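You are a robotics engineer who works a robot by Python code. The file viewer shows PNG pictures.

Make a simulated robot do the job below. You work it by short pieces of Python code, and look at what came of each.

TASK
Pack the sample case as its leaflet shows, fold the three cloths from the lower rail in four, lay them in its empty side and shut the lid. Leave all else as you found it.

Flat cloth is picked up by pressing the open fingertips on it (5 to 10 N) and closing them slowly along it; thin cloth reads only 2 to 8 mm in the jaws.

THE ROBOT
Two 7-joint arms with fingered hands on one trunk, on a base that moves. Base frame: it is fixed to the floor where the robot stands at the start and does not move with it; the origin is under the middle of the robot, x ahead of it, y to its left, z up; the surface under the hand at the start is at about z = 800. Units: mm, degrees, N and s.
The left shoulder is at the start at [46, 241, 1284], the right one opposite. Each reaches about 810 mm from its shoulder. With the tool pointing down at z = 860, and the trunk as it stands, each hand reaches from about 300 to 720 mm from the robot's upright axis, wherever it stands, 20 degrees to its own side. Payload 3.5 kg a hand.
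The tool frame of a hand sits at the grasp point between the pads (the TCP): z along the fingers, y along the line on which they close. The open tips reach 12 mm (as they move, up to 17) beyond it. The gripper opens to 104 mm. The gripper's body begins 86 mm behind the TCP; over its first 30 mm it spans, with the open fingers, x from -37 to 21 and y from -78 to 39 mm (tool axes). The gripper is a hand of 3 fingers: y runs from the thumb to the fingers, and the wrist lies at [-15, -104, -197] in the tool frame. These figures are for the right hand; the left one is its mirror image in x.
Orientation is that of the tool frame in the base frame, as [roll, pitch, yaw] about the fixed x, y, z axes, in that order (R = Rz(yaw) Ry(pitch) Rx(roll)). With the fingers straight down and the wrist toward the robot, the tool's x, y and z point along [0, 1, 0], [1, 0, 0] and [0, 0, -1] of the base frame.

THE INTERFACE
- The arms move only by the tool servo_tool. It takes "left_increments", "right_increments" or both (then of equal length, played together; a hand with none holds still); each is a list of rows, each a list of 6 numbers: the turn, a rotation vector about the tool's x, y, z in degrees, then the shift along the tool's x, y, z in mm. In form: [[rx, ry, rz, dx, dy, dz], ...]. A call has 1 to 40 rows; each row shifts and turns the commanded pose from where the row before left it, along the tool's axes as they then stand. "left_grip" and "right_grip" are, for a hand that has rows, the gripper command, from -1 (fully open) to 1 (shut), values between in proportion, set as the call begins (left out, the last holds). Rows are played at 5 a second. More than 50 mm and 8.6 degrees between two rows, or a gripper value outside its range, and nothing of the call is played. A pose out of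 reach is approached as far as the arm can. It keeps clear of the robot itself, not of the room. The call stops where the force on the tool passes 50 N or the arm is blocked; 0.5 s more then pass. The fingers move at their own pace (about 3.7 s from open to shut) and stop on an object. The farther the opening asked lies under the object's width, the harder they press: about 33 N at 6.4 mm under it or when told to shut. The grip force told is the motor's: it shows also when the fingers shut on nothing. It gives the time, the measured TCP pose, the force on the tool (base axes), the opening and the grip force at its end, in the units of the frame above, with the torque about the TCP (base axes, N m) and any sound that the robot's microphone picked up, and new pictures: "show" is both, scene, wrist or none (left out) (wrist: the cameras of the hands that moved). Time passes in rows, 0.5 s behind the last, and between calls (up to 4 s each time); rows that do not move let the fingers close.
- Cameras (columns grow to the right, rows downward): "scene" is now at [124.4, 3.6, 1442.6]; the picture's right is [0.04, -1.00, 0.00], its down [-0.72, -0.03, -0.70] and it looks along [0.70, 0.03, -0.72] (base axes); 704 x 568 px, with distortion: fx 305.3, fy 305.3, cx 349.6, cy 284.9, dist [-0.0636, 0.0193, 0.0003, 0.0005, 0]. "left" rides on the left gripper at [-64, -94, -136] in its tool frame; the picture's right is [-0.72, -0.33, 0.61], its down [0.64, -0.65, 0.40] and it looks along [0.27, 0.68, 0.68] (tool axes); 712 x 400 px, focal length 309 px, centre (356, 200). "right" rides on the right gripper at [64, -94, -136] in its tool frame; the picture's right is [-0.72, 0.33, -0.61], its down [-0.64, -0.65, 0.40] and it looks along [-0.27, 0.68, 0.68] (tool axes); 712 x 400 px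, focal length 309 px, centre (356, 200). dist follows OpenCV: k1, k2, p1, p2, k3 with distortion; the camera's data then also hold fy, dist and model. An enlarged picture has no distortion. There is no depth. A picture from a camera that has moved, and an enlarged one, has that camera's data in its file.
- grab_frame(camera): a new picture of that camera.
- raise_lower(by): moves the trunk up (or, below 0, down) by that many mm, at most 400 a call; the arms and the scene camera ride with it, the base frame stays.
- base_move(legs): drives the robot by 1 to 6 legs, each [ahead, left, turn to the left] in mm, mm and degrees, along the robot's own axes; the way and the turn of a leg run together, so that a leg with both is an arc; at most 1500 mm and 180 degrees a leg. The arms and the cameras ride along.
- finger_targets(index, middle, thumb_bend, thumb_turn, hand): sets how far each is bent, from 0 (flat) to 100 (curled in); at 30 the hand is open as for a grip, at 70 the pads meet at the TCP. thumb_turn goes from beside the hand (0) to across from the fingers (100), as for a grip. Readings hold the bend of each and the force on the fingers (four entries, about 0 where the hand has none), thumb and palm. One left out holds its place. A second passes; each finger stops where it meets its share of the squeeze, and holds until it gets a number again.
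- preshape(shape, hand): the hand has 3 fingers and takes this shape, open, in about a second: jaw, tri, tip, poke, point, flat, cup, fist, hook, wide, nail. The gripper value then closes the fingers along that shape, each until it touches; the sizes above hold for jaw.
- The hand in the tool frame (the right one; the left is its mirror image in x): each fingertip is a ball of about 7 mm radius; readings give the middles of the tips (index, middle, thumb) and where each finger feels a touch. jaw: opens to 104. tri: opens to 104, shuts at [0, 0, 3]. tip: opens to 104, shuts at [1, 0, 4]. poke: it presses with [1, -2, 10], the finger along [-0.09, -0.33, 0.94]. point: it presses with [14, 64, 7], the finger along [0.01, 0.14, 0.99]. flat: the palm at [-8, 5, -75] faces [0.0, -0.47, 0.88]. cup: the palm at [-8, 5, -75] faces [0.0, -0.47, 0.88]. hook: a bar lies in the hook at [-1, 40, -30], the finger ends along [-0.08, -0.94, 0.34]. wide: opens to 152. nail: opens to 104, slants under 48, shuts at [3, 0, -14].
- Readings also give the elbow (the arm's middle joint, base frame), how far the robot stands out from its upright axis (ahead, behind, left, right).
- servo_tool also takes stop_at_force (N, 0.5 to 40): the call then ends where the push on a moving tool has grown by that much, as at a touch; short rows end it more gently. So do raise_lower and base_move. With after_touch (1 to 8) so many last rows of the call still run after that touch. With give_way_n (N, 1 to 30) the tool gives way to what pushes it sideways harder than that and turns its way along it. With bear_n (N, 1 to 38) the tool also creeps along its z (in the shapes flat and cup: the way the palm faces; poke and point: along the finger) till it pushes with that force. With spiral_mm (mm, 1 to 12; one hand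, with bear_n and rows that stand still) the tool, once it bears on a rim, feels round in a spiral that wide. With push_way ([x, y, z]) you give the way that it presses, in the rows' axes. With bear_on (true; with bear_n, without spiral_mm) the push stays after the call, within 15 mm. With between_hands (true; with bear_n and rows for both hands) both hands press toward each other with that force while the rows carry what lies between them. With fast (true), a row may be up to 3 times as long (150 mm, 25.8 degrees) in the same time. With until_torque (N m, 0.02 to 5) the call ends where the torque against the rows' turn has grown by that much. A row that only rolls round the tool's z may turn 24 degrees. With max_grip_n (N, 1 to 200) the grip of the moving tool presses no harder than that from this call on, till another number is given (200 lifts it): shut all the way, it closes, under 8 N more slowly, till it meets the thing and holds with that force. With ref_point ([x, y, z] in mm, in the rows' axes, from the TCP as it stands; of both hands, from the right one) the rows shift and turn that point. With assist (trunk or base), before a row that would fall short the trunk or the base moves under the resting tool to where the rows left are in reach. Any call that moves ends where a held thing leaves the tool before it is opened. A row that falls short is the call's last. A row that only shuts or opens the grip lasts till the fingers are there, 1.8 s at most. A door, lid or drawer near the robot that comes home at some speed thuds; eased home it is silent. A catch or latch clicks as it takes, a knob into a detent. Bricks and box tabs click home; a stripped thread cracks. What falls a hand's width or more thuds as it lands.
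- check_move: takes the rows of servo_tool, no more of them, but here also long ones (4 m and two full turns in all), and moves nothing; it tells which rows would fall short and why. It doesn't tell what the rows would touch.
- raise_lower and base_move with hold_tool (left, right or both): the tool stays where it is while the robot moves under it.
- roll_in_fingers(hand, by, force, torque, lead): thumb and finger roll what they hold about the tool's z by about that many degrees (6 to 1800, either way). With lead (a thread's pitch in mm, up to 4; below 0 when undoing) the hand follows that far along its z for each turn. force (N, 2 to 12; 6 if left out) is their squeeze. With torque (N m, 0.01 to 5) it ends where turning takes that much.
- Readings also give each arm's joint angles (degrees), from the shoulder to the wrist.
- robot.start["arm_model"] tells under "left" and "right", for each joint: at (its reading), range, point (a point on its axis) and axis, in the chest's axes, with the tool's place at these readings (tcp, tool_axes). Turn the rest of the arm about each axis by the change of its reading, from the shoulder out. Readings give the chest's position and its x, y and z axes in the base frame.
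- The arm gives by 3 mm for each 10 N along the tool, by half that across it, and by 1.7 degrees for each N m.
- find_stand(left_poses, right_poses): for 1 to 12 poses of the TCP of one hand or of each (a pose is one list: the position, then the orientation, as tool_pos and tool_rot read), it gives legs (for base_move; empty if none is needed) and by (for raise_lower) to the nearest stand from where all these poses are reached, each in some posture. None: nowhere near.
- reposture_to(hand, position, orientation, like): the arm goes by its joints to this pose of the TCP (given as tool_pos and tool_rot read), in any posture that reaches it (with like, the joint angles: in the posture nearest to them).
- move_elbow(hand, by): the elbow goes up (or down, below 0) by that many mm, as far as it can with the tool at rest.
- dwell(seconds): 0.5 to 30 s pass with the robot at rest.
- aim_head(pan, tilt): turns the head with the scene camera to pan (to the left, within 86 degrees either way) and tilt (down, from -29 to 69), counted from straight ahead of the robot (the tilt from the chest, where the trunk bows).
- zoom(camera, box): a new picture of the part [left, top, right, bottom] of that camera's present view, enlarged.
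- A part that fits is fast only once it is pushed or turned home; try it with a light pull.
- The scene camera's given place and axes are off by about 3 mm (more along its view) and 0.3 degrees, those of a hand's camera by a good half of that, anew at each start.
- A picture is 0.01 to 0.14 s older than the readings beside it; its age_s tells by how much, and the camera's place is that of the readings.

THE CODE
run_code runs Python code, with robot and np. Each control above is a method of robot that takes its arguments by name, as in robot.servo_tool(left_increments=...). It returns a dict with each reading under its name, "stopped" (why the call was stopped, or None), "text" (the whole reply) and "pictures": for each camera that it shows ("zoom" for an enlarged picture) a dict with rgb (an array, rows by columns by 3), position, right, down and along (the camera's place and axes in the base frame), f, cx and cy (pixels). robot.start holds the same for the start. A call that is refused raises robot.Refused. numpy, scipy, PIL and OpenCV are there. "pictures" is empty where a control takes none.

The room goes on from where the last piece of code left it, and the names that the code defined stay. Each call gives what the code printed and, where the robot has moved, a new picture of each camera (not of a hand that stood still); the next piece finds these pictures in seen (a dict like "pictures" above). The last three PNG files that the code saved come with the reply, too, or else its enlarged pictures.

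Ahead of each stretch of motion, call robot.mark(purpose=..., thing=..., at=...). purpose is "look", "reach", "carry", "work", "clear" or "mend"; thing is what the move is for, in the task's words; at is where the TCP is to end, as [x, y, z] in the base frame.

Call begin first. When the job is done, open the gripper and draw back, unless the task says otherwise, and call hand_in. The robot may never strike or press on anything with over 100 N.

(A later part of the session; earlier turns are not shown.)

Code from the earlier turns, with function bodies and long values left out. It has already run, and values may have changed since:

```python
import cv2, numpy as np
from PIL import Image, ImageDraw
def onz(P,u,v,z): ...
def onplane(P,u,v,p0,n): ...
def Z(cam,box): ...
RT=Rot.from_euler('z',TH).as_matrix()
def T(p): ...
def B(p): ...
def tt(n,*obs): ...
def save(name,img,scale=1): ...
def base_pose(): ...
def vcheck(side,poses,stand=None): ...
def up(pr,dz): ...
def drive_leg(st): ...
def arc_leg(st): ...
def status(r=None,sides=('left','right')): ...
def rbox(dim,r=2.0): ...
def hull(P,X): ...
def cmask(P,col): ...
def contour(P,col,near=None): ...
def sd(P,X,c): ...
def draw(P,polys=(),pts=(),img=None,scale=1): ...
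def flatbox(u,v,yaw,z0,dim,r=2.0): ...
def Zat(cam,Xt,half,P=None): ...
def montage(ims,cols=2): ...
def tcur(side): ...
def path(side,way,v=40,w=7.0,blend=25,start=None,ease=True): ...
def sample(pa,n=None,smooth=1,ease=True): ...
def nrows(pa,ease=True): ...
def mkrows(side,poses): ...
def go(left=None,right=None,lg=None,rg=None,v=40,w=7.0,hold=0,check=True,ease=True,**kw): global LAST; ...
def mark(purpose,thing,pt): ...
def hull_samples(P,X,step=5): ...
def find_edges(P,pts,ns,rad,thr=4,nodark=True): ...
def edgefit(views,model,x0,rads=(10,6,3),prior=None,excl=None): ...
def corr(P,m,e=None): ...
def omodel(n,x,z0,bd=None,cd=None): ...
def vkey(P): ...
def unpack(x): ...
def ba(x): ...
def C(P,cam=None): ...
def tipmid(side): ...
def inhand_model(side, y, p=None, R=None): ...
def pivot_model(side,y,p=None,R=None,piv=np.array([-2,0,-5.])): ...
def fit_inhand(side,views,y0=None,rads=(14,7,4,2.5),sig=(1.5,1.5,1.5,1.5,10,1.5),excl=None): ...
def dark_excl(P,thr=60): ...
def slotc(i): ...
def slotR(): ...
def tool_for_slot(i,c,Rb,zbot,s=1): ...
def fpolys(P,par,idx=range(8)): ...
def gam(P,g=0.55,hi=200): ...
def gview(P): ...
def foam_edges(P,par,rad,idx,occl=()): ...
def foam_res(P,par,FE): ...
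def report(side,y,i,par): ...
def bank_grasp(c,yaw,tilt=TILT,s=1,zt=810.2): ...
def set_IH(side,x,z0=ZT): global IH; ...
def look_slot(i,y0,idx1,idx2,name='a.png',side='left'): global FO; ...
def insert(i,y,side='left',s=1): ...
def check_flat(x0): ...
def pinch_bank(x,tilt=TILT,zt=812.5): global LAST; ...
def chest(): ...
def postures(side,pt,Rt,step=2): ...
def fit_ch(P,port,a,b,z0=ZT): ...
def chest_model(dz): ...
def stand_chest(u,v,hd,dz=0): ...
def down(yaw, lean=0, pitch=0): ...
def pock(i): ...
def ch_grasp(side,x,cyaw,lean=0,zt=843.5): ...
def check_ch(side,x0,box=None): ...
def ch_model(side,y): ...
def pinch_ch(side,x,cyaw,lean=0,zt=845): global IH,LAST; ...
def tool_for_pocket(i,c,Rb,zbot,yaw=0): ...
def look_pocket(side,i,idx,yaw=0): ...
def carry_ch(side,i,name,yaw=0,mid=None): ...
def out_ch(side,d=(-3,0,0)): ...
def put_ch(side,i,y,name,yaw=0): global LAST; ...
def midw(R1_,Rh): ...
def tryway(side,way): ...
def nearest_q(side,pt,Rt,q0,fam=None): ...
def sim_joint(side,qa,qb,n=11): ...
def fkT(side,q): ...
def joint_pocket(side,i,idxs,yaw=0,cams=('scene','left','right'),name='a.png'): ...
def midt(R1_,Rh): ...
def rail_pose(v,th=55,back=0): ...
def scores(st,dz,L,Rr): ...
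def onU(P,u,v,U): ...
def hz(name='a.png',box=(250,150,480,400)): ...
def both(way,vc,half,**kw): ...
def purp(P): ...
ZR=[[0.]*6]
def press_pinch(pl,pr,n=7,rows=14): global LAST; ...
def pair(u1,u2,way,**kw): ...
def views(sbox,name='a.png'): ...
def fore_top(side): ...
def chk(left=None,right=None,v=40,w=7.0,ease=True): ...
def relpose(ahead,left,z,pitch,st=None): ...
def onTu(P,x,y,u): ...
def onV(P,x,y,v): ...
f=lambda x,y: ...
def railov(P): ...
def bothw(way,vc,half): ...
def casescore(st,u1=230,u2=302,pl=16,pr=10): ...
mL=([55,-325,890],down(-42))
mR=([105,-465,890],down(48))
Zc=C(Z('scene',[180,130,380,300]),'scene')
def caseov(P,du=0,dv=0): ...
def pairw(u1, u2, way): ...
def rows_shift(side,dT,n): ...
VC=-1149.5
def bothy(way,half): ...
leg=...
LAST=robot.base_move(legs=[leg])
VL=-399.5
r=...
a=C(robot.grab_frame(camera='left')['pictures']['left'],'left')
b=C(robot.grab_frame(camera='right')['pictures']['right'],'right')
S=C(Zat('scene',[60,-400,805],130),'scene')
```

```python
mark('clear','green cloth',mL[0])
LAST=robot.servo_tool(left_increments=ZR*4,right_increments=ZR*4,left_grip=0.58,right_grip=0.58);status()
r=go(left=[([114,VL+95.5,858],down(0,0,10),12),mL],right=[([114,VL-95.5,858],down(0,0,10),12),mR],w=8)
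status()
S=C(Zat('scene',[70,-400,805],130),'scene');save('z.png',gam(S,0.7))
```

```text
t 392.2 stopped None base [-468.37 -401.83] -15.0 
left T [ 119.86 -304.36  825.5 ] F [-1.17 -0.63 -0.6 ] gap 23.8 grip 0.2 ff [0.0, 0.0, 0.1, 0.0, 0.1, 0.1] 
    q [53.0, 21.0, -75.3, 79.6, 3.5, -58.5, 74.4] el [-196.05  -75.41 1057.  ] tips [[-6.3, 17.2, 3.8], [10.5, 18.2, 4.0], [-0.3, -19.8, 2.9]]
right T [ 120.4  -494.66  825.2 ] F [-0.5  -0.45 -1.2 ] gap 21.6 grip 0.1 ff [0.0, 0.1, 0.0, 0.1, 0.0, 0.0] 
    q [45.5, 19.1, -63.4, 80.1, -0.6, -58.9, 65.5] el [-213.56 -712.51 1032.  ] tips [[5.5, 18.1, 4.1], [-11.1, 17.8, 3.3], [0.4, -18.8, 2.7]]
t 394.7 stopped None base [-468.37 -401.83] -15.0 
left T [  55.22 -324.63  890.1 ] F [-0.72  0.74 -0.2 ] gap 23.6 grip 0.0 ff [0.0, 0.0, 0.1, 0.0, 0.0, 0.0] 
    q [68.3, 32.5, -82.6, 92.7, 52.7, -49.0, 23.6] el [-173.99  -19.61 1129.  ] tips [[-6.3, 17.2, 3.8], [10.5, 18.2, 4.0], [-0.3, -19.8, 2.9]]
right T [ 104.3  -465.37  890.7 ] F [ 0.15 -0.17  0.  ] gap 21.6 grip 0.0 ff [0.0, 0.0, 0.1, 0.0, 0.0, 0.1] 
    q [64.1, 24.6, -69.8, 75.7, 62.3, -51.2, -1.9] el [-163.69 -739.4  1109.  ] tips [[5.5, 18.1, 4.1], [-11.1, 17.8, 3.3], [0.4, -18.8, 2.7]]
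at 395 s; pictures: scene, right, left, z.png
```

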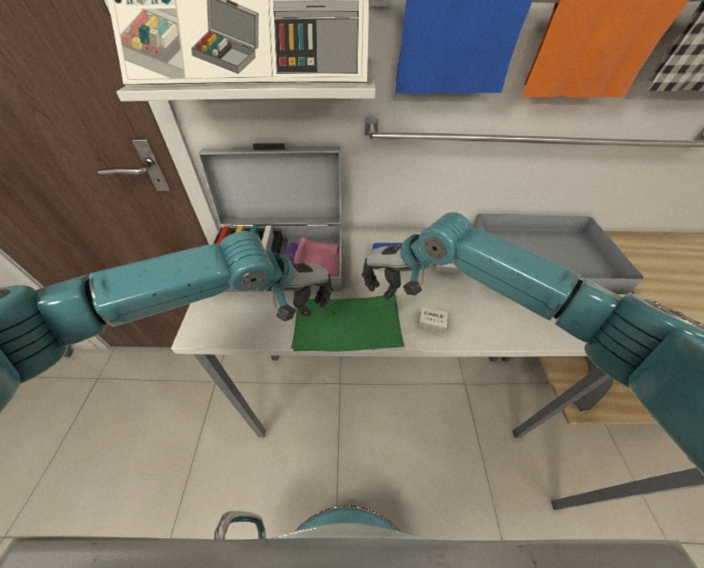

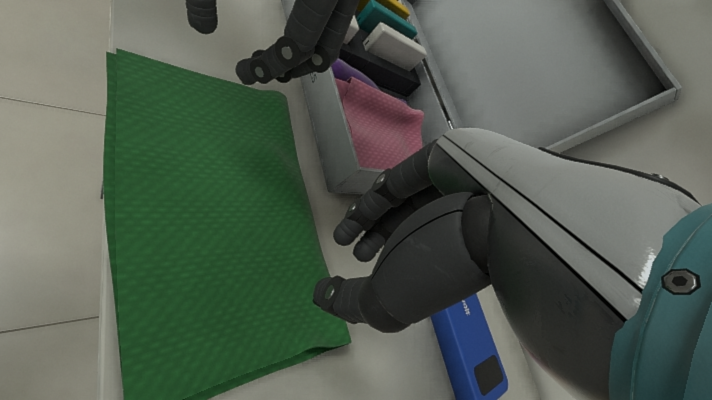

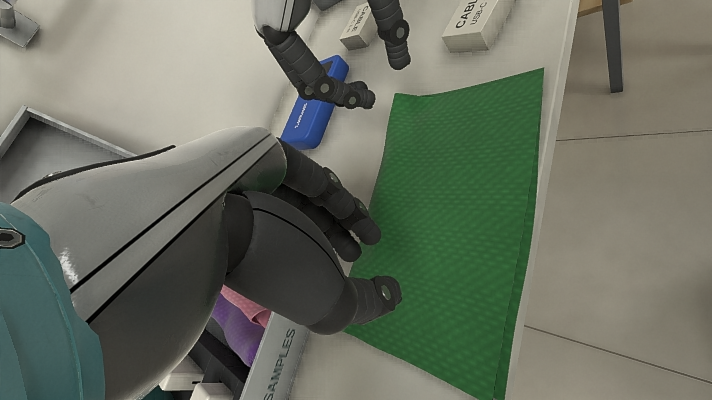

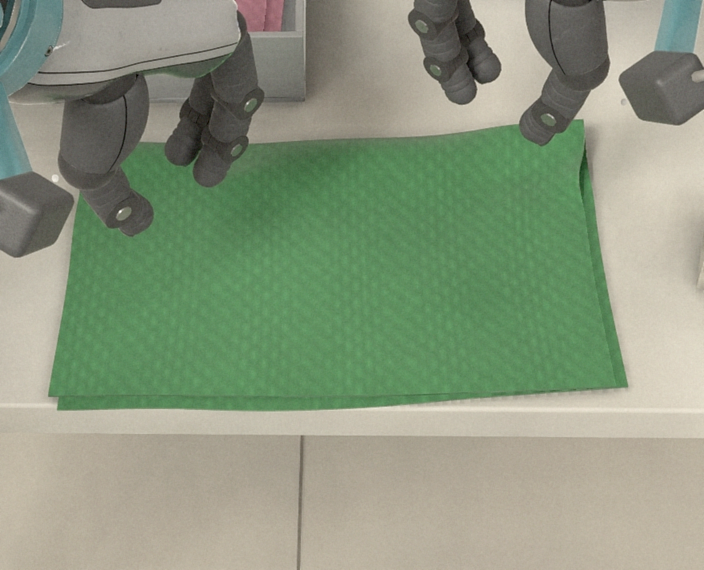

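```python
for n,q,zz in(('top L',(49,396),806),('low L',(57,410),803),('top R',(615,386),806),('low R',(627,387),803),('fold R',(583,120),812),('fold M',(350,139),812),('fold L',(140,142),812)):
    print(n,T(onz(S,*q,zz)))
SC=(-280,-312,-6)
leg=arc_leg(SC)
mark('reach','green cloth',[38,-399,812])
LAST=robot.base_move(legs=[leg],hold_tool='both');status()
S=C(Zat('scene',[80,-400,805],140),'scene');save('z.png',gam(S,0.7))
SB=C(Zat('scene',[275,-290,820],120),'scene');save('a.png',gam(SB,0.6))
```

```text
top L [   2.71 -273.37  806.  ]
low L [  -2.4  -277.11  803.  ]
top R [   9.8  -520.21  806.  ]
low R [  11.09 -526.03  803.  ]
fold R [ 156.36 -519.45  812.  ]
fold M [ 143.02 -403.56  812.  ]
fold L [ 140.09 -300.55  812.  ]
t 399.5 stopped None base [-281.32 -310.95] -6.0 
left T [  54.62 -325.84  889.3 ] F [ 0.38  0.52 -0.6 ] gap 23.6 grip 0.1 ff [0.0, 0.0, 0.0, 0.0, 0.0, 0.0] 
    q [58.7, 16.9, -89.6, 117.7, 26.2, -71.7, 49.9] el [ -39.32   33.82 1071.  ] tips [[-6.3, 17.2, 3.8], [10.5, 18.2, 4.0], [-0.3, -19.8, 2.9]]
right T [ 103.99 -466.91  890.3 ] F [ 0.25 -0.14  0.  ] gap 21.6 grip 0.0 ff [0.1, 0.1, 0.0, 0.1, 0.0, 0.1] 
    q [39.1, 71.9, -66.7, 133.3, 38.0, -45.3, 31.5] el [ -68.92 -801.6  1156.  ] tips [[5.5, 18.1, 4.1], [-11.1, 17.8, 3.3], [0.4, -18.8, 2.7]]
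at 400 s; pictures: scene, z.png, a.png
```

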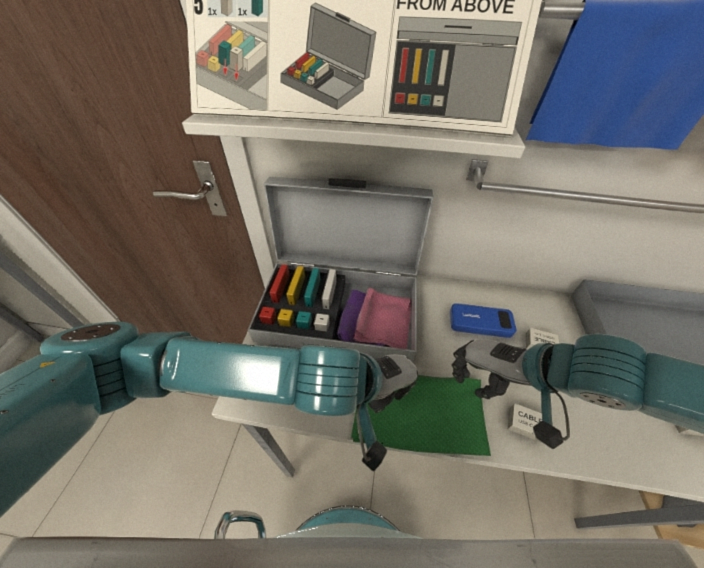

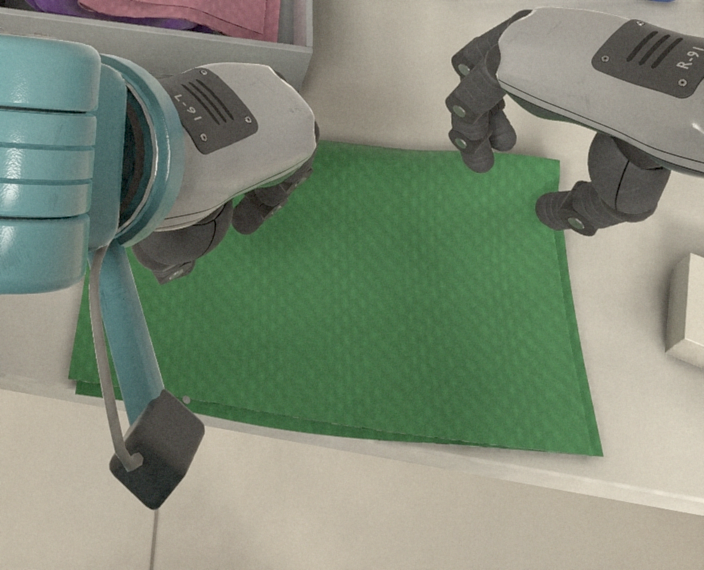

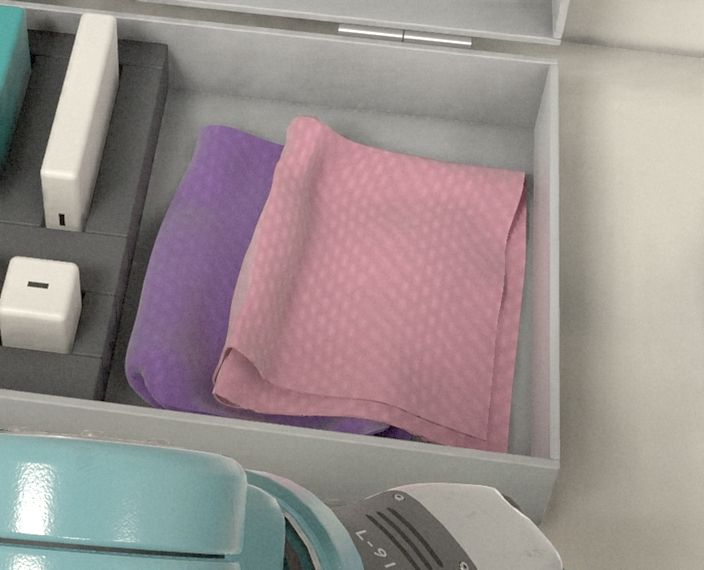

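```python
VP=-399
r=go(left=[([36,-367,872],down(-72)),([35,VP,850],down(-90))],right=[([110,-430,872],down(74)),([109,VP,850],down(90))],lg=0.15,rg=0.15,w=8)
if r and not r['stopped']:
    mark('work','green cloth',[35,VP,813])
    press_pinch(([35,VP,819],down(-90,0,0.8)),([109,VP,819],down(90,0,0.8)))
    S=C(Zat('scene',[80,-400,805],140),'scene');save('z.png',gam(S,0.7));hz()
```

```text
t 403.8 stopped None base [-281.22 -310.93] -6.0 
left T [  35.29 -398.82  819.3 ] F [0.07 0.12 0.2 ] gap 44.3 grip 0.0 ff [0.0, 0.0, 0.0, 0.0, 0.0, 0.1] 
    q [66.0, 3.9, -102.8, 89.3, 66.3, -39.4, -10.4] el [  -6.38  -29.74 1094.  ] tips [[-6.1, 28.8, 3.7], [10.3, 28.4, 4.7], [-0.2, -29.9, 2.7]]
right T [ 109.35 -398.57  819.3 ] F [0.17 0.15 0.6 ] gap 43.0 grip 0.1 ff [0.1, 0.0, 0.1, 0.1, 0.1, 0.1] 
    q [49.6, 52.6, -78.0, 107.4, 77.7, -41.9, -36.3] el [  -7.32 -734.98 1105.  ] tips [[4.7, 29.0, 4.1], [-11.2, 29.3, 4.0], [0.1, -29.0, 3.0]]
t 405.1 stopped None base [-281.22 -310.93] -6.0 
left T [  35.05 -400.24  812.8 ] F [-0.25  2.42 11.5 ] gap 44.3 grip 0.1 ff [0.0, 0.0, 0.0, 0.0, 0.0, 0.1] 
    q [65.2, 3.5, -103.1, 87.9, 66.3, -38.6, -11.4] el [  -8.75  -32.46 1090.  ] tips [[-6.1, 28.3, 3.7], [10.3, 28.4, 4.7], [0.0, -31.7, 2.7]]
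right T [ 109.3  -397.65  813.3 ] F [-0.68 -2.05  9.5 ] gap 43.9 grip 0.1 ff [0.0, 0.0, 0.1, 0.1, 0.0, 0.0] 
    q [49.1, 52.0, -78.2, 106.2, 77.5, -41.4, -36.9] el [  -6.88 -732.79 1102.  ] tips [[5.8, 28.1, 4.2], [-11.2, 29.3, 4.0], [-0.5, -30.4, 3.5]]
t 410.3 stopped None base [-281.22 -310.93] -6.0 
left T [  35.55 -399.79  813.6 ] F [1.79 0.28 6.9 ] gap 0.0 grip 7.3 ff [0.0, 0.1, 0.0, 0.1, 0.0, 0.0] 
    q [65.3, 3.6, -102.9, 88.0, 66.7, -38.7, -11.6] el [  -8.04  -31.23 1090.  ] tips [[-6.8, 1.5, 3.4], [10.9, 3.7, 3.3], [0.6, -12.6, 4.6]]
right T [ 108.77 -396.45  814.7 ] F [-1.42  0.65  8.5 ] gap 0.0 grip 8.0 ff [0.0, 0.1, 0.0, 0.0, 0.1, 0.1] 
    q [49.0, 52.0, -77.9, 106.2, 78.5, -41.5, -37.3] el [  -6.88 -732.79 1102.  ] tips [[5.4, 2.2, 3.9], [-9.9, 3.9, 3.7], [0.5, -13.2, 4.2]]
at 410 s; pictures: scene, right, left, z.png, a.png
```

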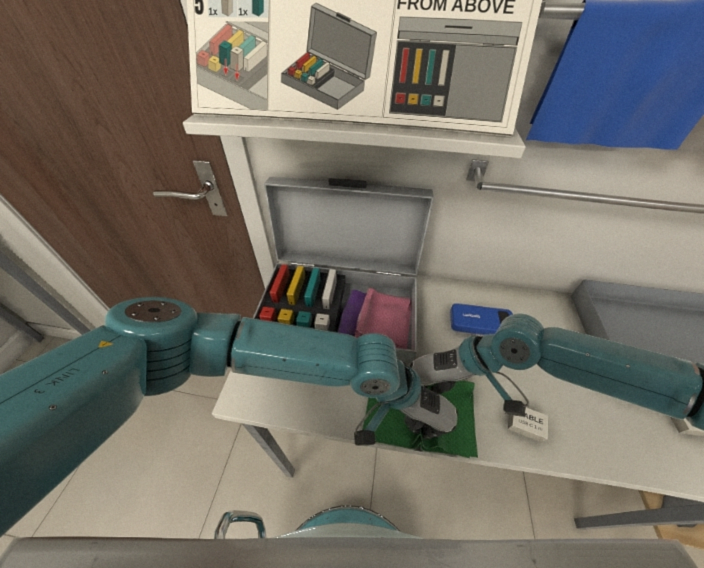

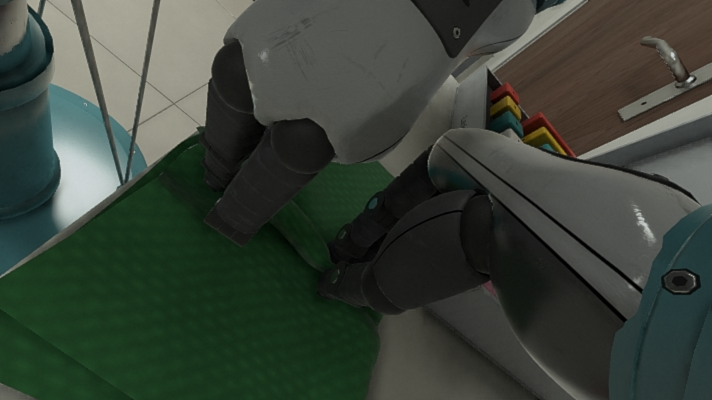

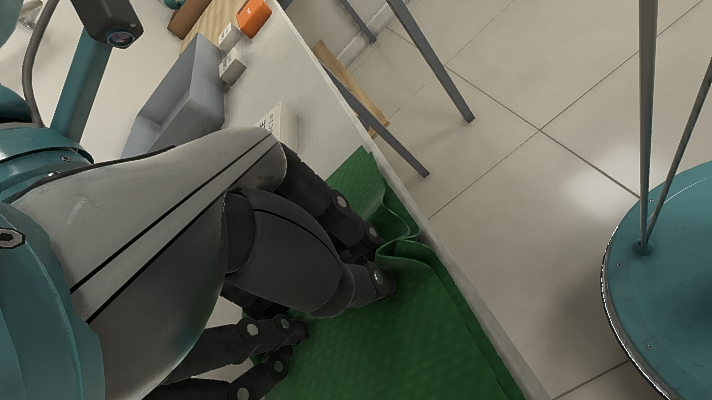

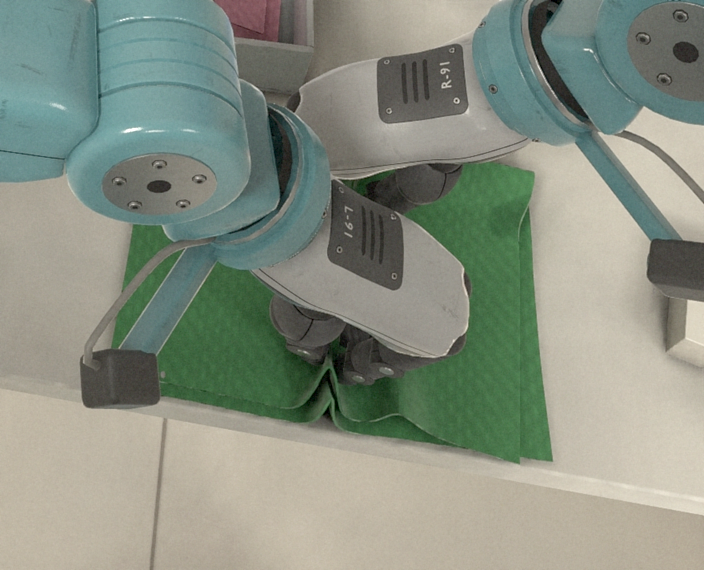

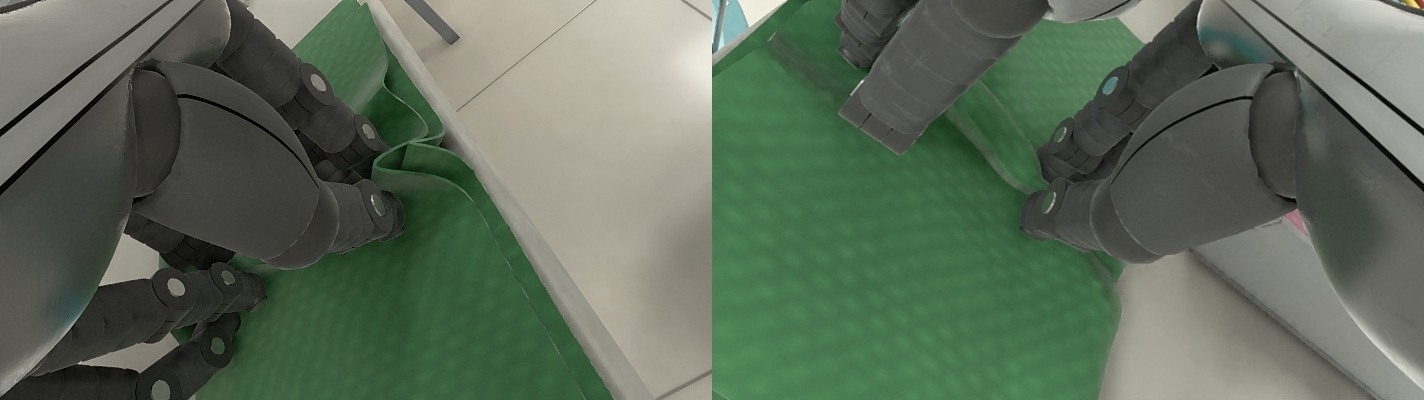

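```python
mark('carry','green cloth',[233,-441,938])
r=go(**pairw(35,109,[(0,-398.5,830,7,0),(0,-400,890,15,2),(15,-415,945,20,8),(120,-445,956,22,16,0,1),(198,-440,940,16,18,0,2)]),max_grip_n=20,hold=3)
if r:
    status();print(fore_top('left'),fore_top('right'))
    z=C(Zat('scene',[260,-400,860],150),'scene')
    a=C(robot.grab_frame(camera='left')['pictures']['left'],'left');b=C(robot.grab_frame(camera='right')['pictures']['right'],'right')
    save('z.png',gam(z,0.6));save('a.png',montage([gam(a,0.55),gam(b,0.55)]))
```

```text
t 415.2 stopped None base [-281.22 -310.93] -6.0 
left T [ 233.62 -440.15  935.8 ] F [ 3.47 -0.19 -0.9 ] gap 0.0 grip 20.0 ff [0.0, 0.0, 0.1, 0.0, 0.0, 0.1] 
    q [74.0, -15.3, -81.0, 32.8, 119.1, -51.2, -74.9] el [  13.96 -126.81 1149.  ] tips [[-6.8, 1.5, 3.4], [9.3, 4.6, 3.8], [0.7, -10.5, 3.8]]
right T [ 306.4  -440.15  937.1 ] F [-3.39  0.63 -0.1 ] gap 0.0 grip 20.1 ff [0.0, 0.0, 0.0, 0.0, 0.0, 0.0] 
    q [70.3, 39.5, -66.6, 66.8, 101.6, -68.6, -64.6] el [  66.48 -671.25 1152.  ] tips [[6.2, 2.2, 4.7], [-11.4, 4.0, 4.3], [0.1, -12.1, 4.0]]
(array([  14.19, -127.2 , 1148.6 ]), array([ 241.94, -279.33, 1091.02])) (array([  66.97, -671.33, 1152.27]), array([ 315.34, -543.36, 1134.82]))
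at 415 s; pictures: scene, right, left, z.png, a.png
```

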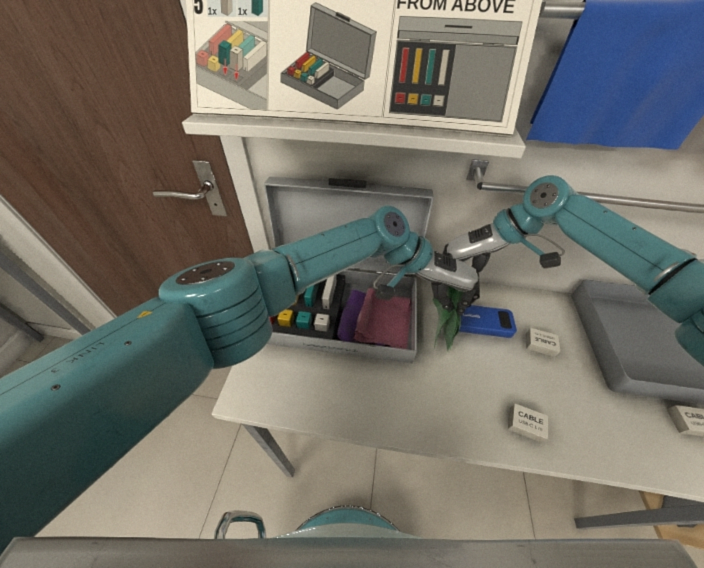

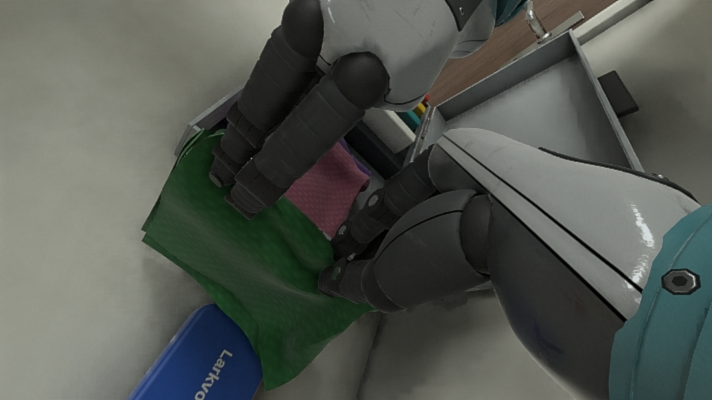

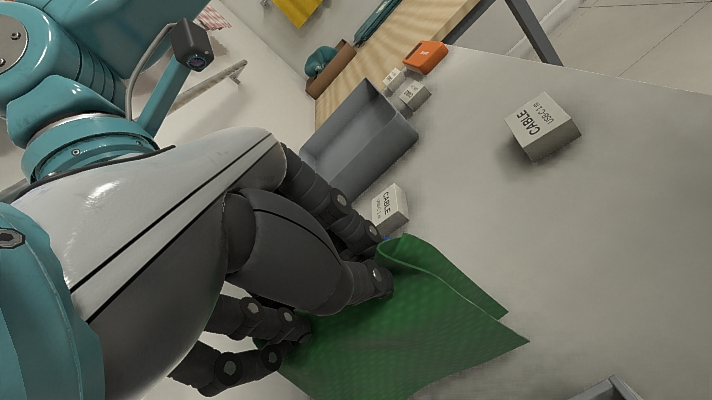

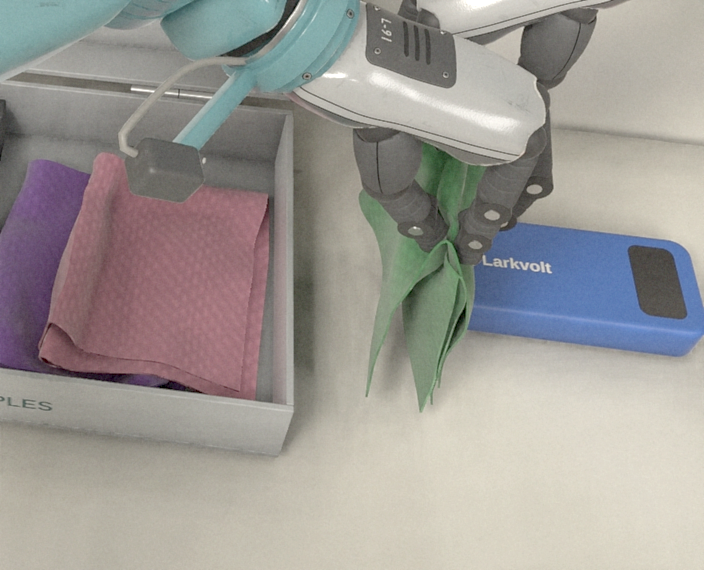

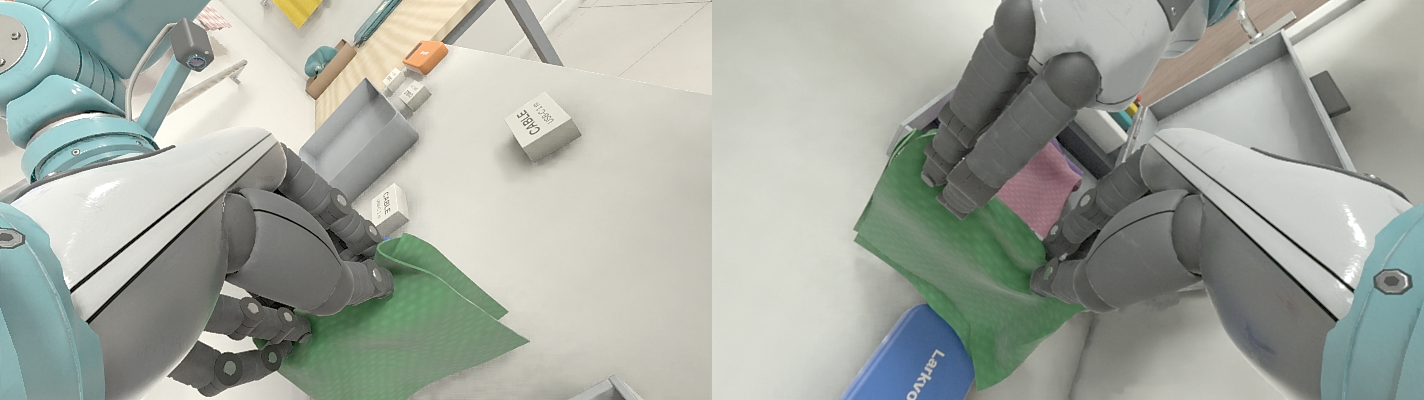

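```python
mark('carry','green cloth',[233,-262,864])
r=go(**pairw(233,306.5,[(0,-428,921,10,20,0,2),(0,-390,901,14,17,0,3),(0,-330,877,16,9,2,4),(0,-285,868,12,4,3,4),(0,-264,866,8,2,4,4)]),max_grip_n=20,hold=2)
if r:
    status()
    z=C(Zat('scene',[270,-300,820],120),'scene')
    a=C(robot.grab_frame(camera='left')['pictures']['left'],'left');b=C(robot.grab_frame(camera='right')['pictures']['right'],'right')
    save('z.png',gam(z,0.6));save('a.png',montage([gam(a,0.55),gam(b,0.55)]))
```

```text
t 419.1 stopped None base [-281.22 -310.93] -6.0 
left T [ 232.5  -265.87  867.5 ] F [ 5.04 -1.   -1.  ] gap 0.0 grip 19.8 ff [0.0, 0.0, 0.0, 0.0, 0.0, 0.1] 
    q [74.0, 8.5, -90.1, 55.7, 108.8, -51.0, -67.4] el [  10.26   -3.41 1138.  ] tips [[-6.9, 1.8, 4.0], [9.5, 3.7, 4.9], [0.7, -10.5, 3.8]]
right T [ 306.   -262.46  866.  ] F [-4.59  0.09  0.3 ] gap 0.0 grip 20.0 ff [0.0, 0.0, 0.0, 0.0, 0.0, 0.1] 
    q [67.1, 13.2, -69.5, 47.2, 95.6, -54.2, -65.0] el [  83.92 -537.92 1115.  ] tips [[7.0, 2.6, 4.4], [-11.4, 4.0, 4.3], [0.9, -10.4, 3.9]]
at 419 s; pictures: scene, right, left, z.png, a.png
```

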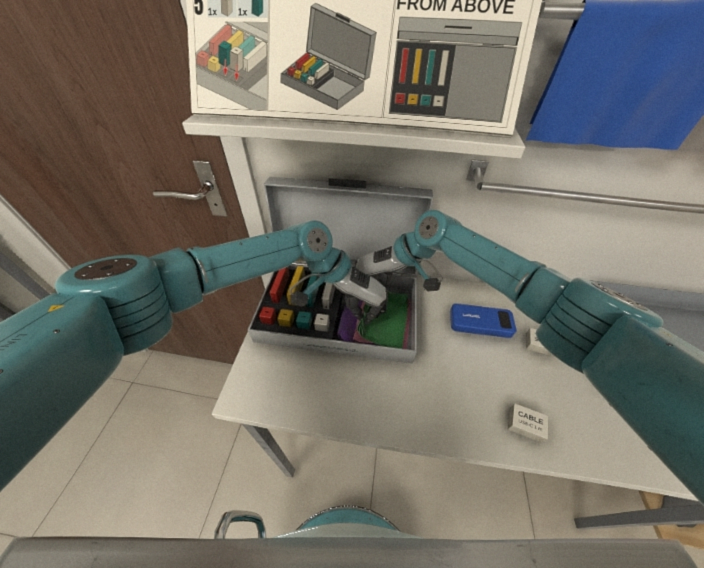

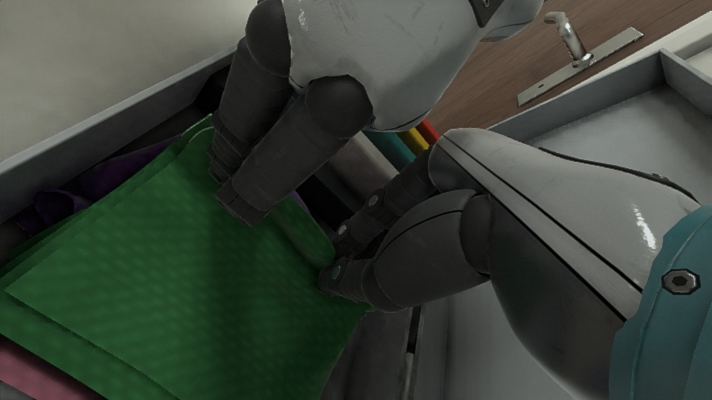

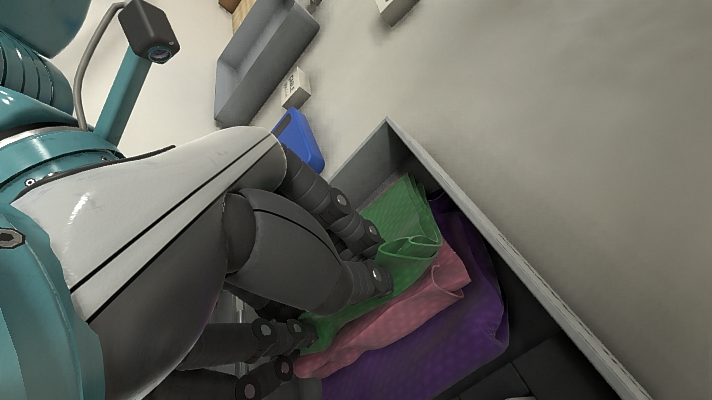

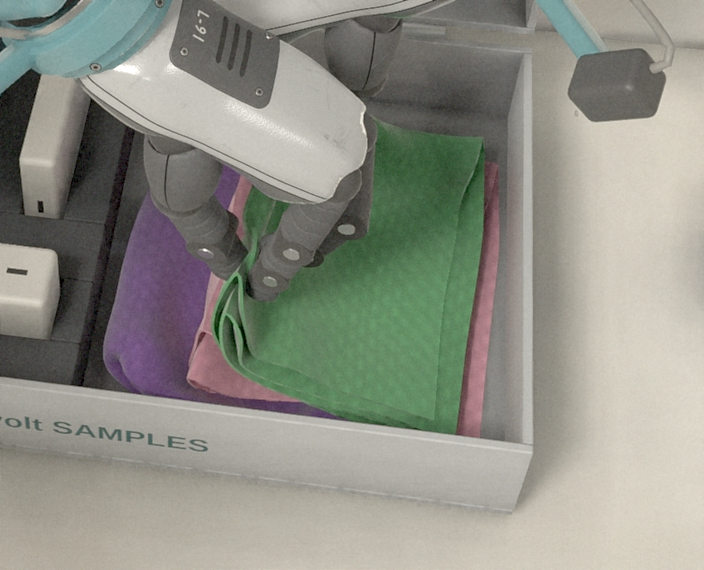

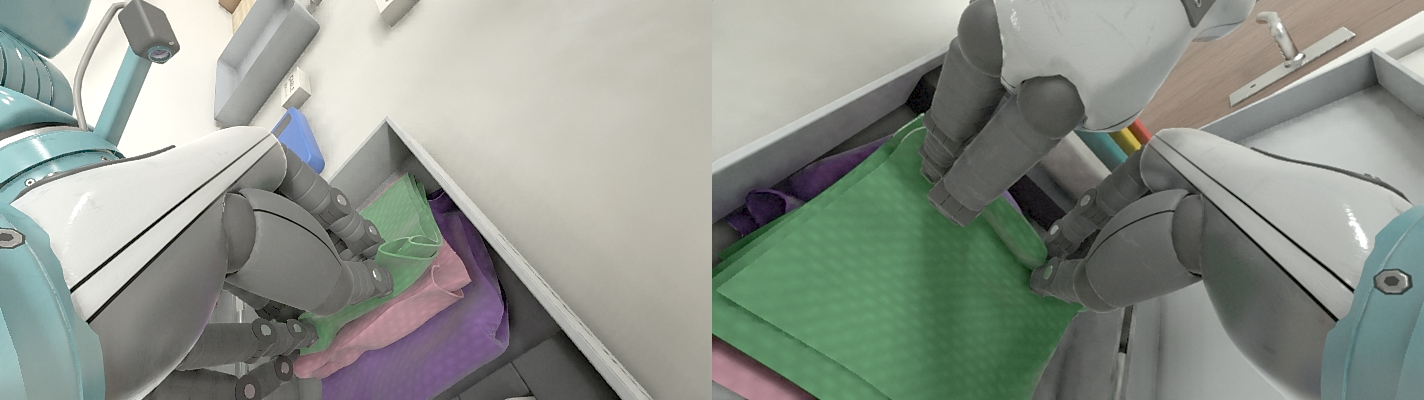

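```python
r=go(**pairw(233,306,[(0,-261,851,8,2,4,4)]))
mark('clear','green cloth',[230,-255,910])
LAST=robot.servo_tool(left_increments=ZR*4,right_increments=ZR*4,left_grip=0.55,right_grip=0.55);status()
r=go(**pairw(233,306,[(0,-250,866,8,0,4,4),(-3,-250,910,16,0,2,3)]))
status()
z=C(Zat('scene',[270,-300,820],120),'scene')
a=C(robot.grab_frame(camera='left')['pictures']['left'],'left');b=C(robot.grab_frame(camera='right')['pictures']['right'],'right')
save('z.png',gam(z,0.6));save('a.png',montage([gam(a,0.5),gam(b,0.5)]))
```

```text
t 422.8 stopped None base [-281.22 -310.93] -6.0 
left T [ 233.14 -262.17  851.7 ] F [-0.46  0.18 -0.8 ] gap 26.5 grip 0.1 ff [0.0, 0.0, 0.0, 0.1, 0.0, 0.0] 
    q [72.2, 6.9, -89.1, 51.4, 109.2, -52.1, -71.1] el [   8.52  -12.18 1130.1 ] tips [[-5.9, 19.2, 4.0], [11.0, 18.1, 3.7], [0.5, -20.4, 2.3]]
right T [ 305.99 -259.76  851.3 ] F [ 0.05 -0.19 -0.4 ] gap 23.8 grip 0.1 ff [0.1, 0.0, 0.0, 0.0, 0.1, 0.0] 
    q [66.0, 11.4, -69.0, 43.8, 95.6, -53.2, -67.2] el [  80.31 -528.54 1110.  ] tips [[5.7, 19.1, 3.3], [-11.0, 19.2, 3.8], [-0.7, -20.1, 3.3]]
t 424.7 stopped None base [-281.22 -310.93] -6.0 
left T [ 228.57 -249.63  908.5 ] F [-0.32  0.02 -0.9 ] gap 26.5 grip 0.0 ff [0.0, 0.0, 0.0, 0.0, 0.1, 0.0] 
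    q [78.5, 12.6, -89.3, 63.5, 106.4, -55.0, -60.0] el [  13.4    19.22 1161.  ] tips [[-5.9, 19.2, 4.0], [11.0, 18.1, 3.7], [0.5, -20.4, 2.3]]
right T [ 304.61 -249.78  909.2 ] F [ 0.15 -0.17 -0.2 ] gap 23.8 grip 0.0 ff [0.0, 0.0, 0.0, 0.1, 0.1, 0.0] 
    q [71.3, 13.0, -69.5, 50.9, 93.1, -58.6, -57.0] el [  92.6  -535.55 1135.  ] tips [[5.7, 19.1, 3.3], [-11.0, 19.2, 3.8], [-0.7, -20.1, 3.3]]
at 425 s; pictures: scene, right, left, z.png, a.png
```

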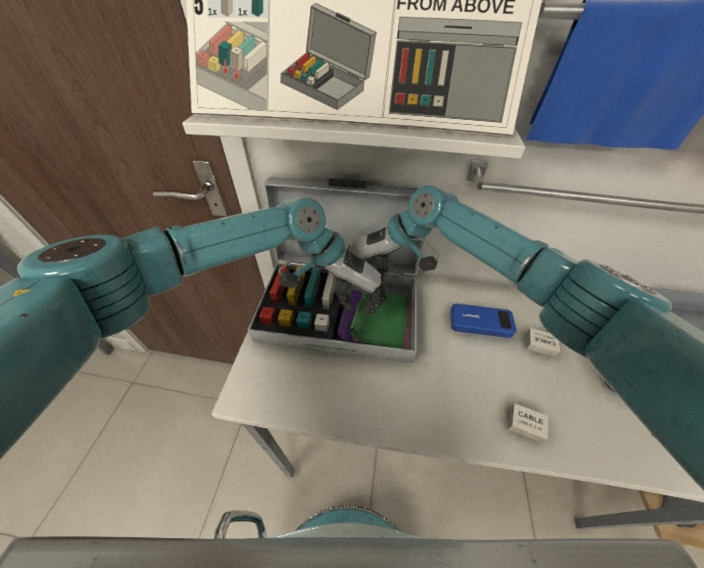

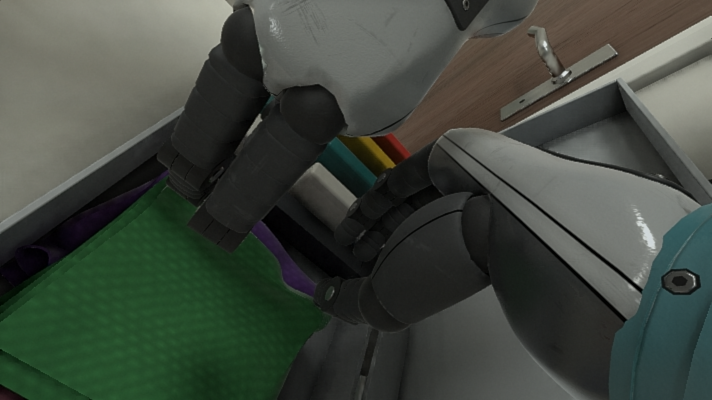

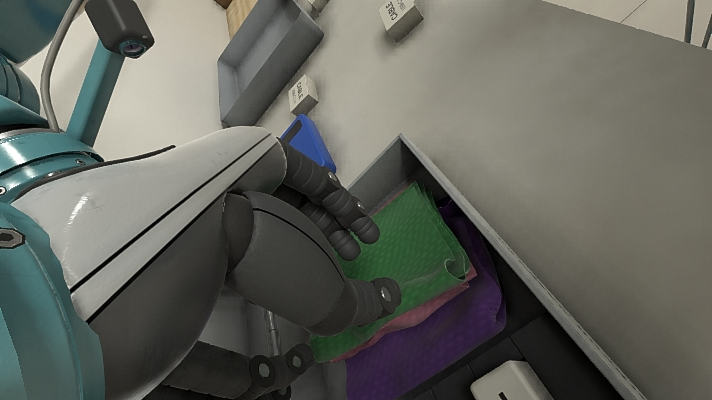

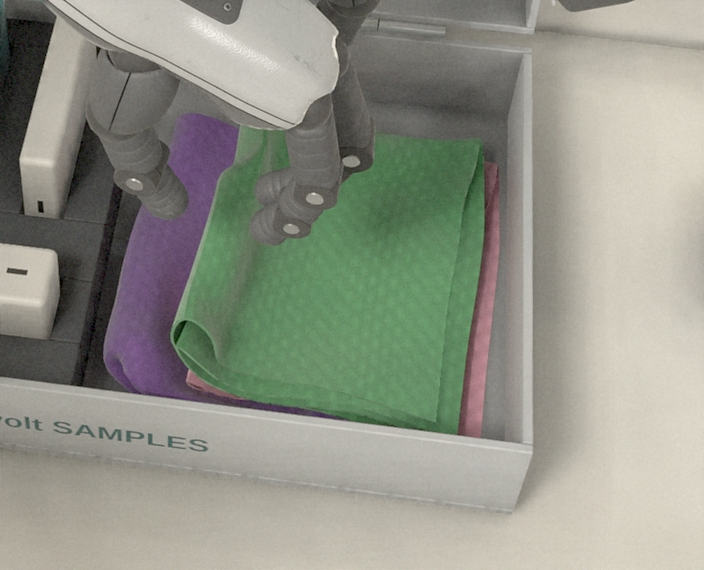

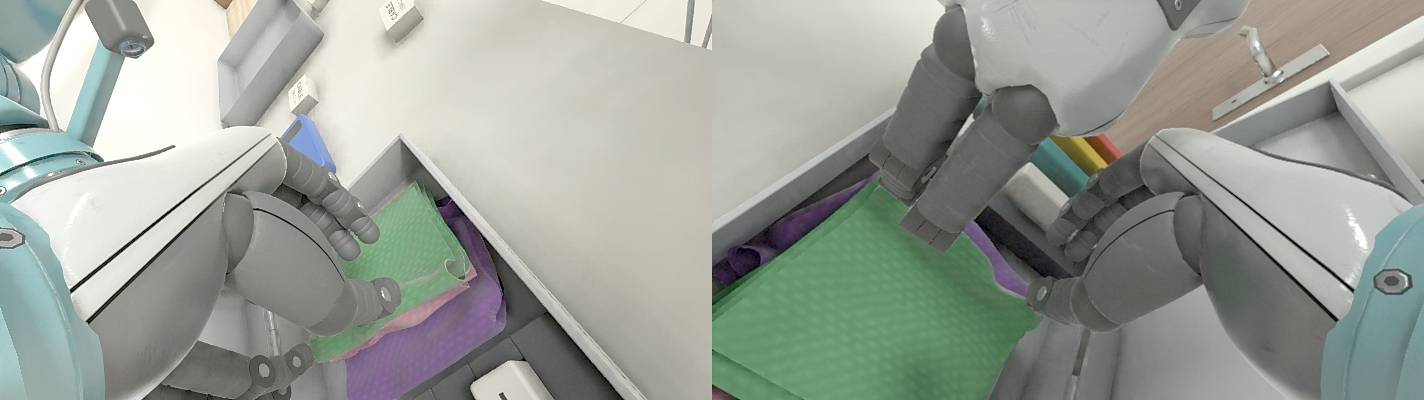

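```python
tt('green loop top',(z,188,321),(a,446,264));tt('green loop left',(z,172,340),(a,463,282));tt('green near hem',(z,459,434),(a,418,181))
za=C(Z('left',[400,220,520,288]),'left');za2=C(Z('left',[280,290,440,380]),'left');zb=C(Z('right',[480,40,712,170]),'right');zl=C(Z('scene',[255,160,445,290]),'scene')
save('a.png',montage([gam(za,0.5),gam(za2,0.5),gam(zb,0.5),gam(zl,0.7)]))
```

```text
green loop top [ 204.5  -244.97  862.35] [0.4, 0.4]
green loop left [ 207.26 -238.05  842.39] [0.8, 0.8]
green near hem [ 198.59 -355.55  812.44] [3.4, 3.4]
at 425 s; pictures: a.png
```

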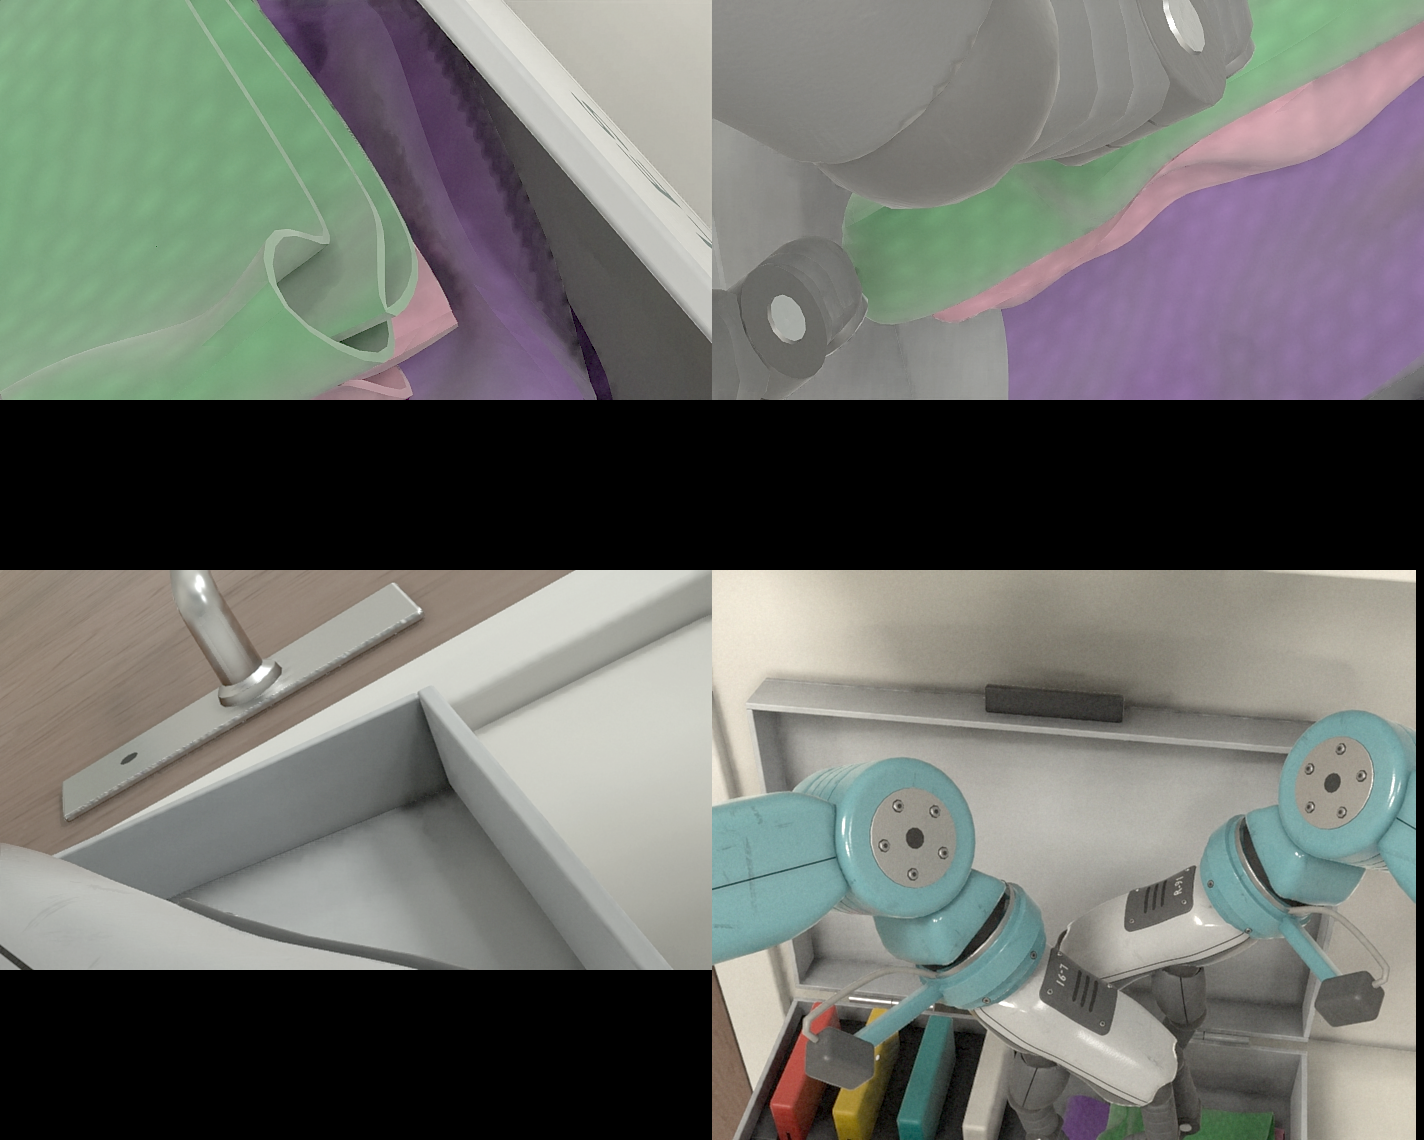

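```python
zt=C(Z('scene',[318,165,382,205]),'scene');save('z.png',gam(zt,0.7))
h=lambda x,y:(x/2-0.25,y/2-0.25)
tt('tab top L',(Zc,*h(506,110)),(zl,274,116));tt('tab top R',(Zc,*h(719,110)),(zl,411,127));tt('tab base L',(Zc,*h(512,151)),(zl,274,141));tt('tab base R',(Zc,*h(723,151)),(zl,410,152))
tt('rim L',(Zc,*h(136,171)),(zl,35,134),(zb,421,117));tt('back L',(Zc,*h(168,134)),(zl,57,108))
print(zt['rgb'].shape)
```

```text
tab top L [ 419.96 -156.7  1079.2 ] [0.5, 0.5]
tab top R [ 427.04 -234.84 1076.26] [0.1, 0.1]
tab base L [ 416.   -156.71 1065.7 ] [0.7, 0.7]
tab base R [ 421.99 -235.22 1063.24] [0.4, 0.4]
rim L [ 406.56  -15.42 1061.06] [0.2, 1.2, 1.2]
back L [ 436.49  -18.54 1062.3 ] [0.8, 0.8]
(570, 704, 3)
at 425 s; pictures: z.png
```

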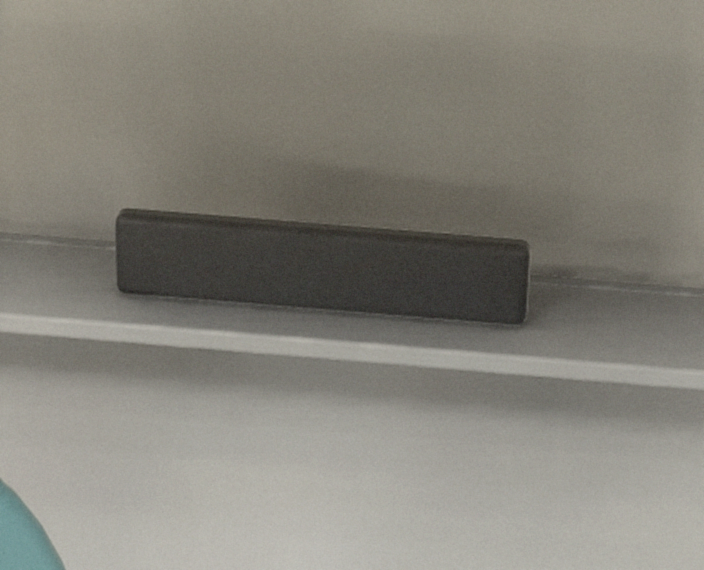

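```python
p,R=tcur('left')
def intool(P,x,y,xt):
    X=T(onplane(P,x,y,B(p+R[:,0]*xt),RT@R[:,0]));return R.T@(X-p)
for n,q,xt in(('tip',(268,226),-6),('DIP pin',(291,228),-15),('PIP pin',(314,198),-15),('outer1',(308,232),-8),('outer2',(336,200),-8),('outer3',(340,150),-8),('th pin',(134,185),-9),('th tip',(168,200),0),('th outer',(114,175),-3),('th outer2',(88,110),-3)):
    print(n,intool(z,*q,xt))
zf=C(Zat('scene',[235,-250,930],60),'scene');save('z.png',np.array(Image.fromarray(gam(zf,0.6)).resize((1056,855),Image.BICUBIC)))
HG=np.array([386.5,851.])
def lidpt(phi,d,n,v=-195.):
    f=np.radians(phi);q=HG+d*np.array([-np.cos(f),np.sin(f)])+n*np.array([np.sin(f),np.cos(f)]);return np.array([q[0],v,q[1]])
Ls=[(lidpt(ph,220,14),down(-1,0,pp)) for ph,pp in((97,55),(80,42),(60,42),(40,52),(20,60),(0,66),(0,58))]
print([x[0].round() for x in Ls])
for st in [(-281.2,-311,-6),(-340,-311,-6),(-380,-311,-6),(-380,-330,-15)]:
    print(st,[scores(st,dz,Ls,Ls) for dz in (140,40)])
```

```text
tip [-6.   22.5   1.78]
DIP pin [-15.    31.39 -12.35]
PIP pin [-15.    38.4  -33.16]
outer1 [-8.   37.63 -0.72]
outer2 [ -8.    46.29 -23.66]
outer3 [ -8.    45.33 -53.96]
th pin [ -9.   -27.66 -18.03]
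th tip [  0.   -16.46   2.06]
th outer [ -3.   -36.32 -14.13]
th outer2 [ -3.   -44.64 -52.07]
[array([ 427., -195., 1068.]), array([ 362., -195., 1070.]), array([ 289., -195., 1049.]), array([ 227., -195., 1003.]), array([ 185., -195.,  939.]), array([ 166., -195.,  865.]), array([ 166., -195.,  865.])]
(-281.2, -311, -6) [([36, 44, 34, 28, 36, 30, 31], [21, 26, 23, 23, 19, 12, 16]), ([41, 40, 23, 11, 14, 27, 23], [27, 26, 19, 17, 15, 10, 11])]
(-340, -311, -6) [([24, 36, 45, 40, 46, 42, 45], [5, 23, 27, 25, 23, 14, 18]), ([33, 41, 37, 23, 24, 38, 32], [22, 27, 24, 21, 21, 23, 23])]
(-380, -311, -6) [([-99, 30, 40, 45, 45, 38, 41], [-99, 17, 25, 25, 22, 11, 17]), ([25, 35, 44, 32, 32, 45, 39], [15, 24, 27, 24, 25, 24, 24])]
(-380, -330, -15) [([26, 49, 47, 38, 45, 48, 52], [-99, -99, 5, 9, 6, -99, -3]), ([46, 54, 35, 21, 22, 36, 30], [-99, -1, 10, 12, 12, 10, 11])]
at 425 s; pictures: z.png
```

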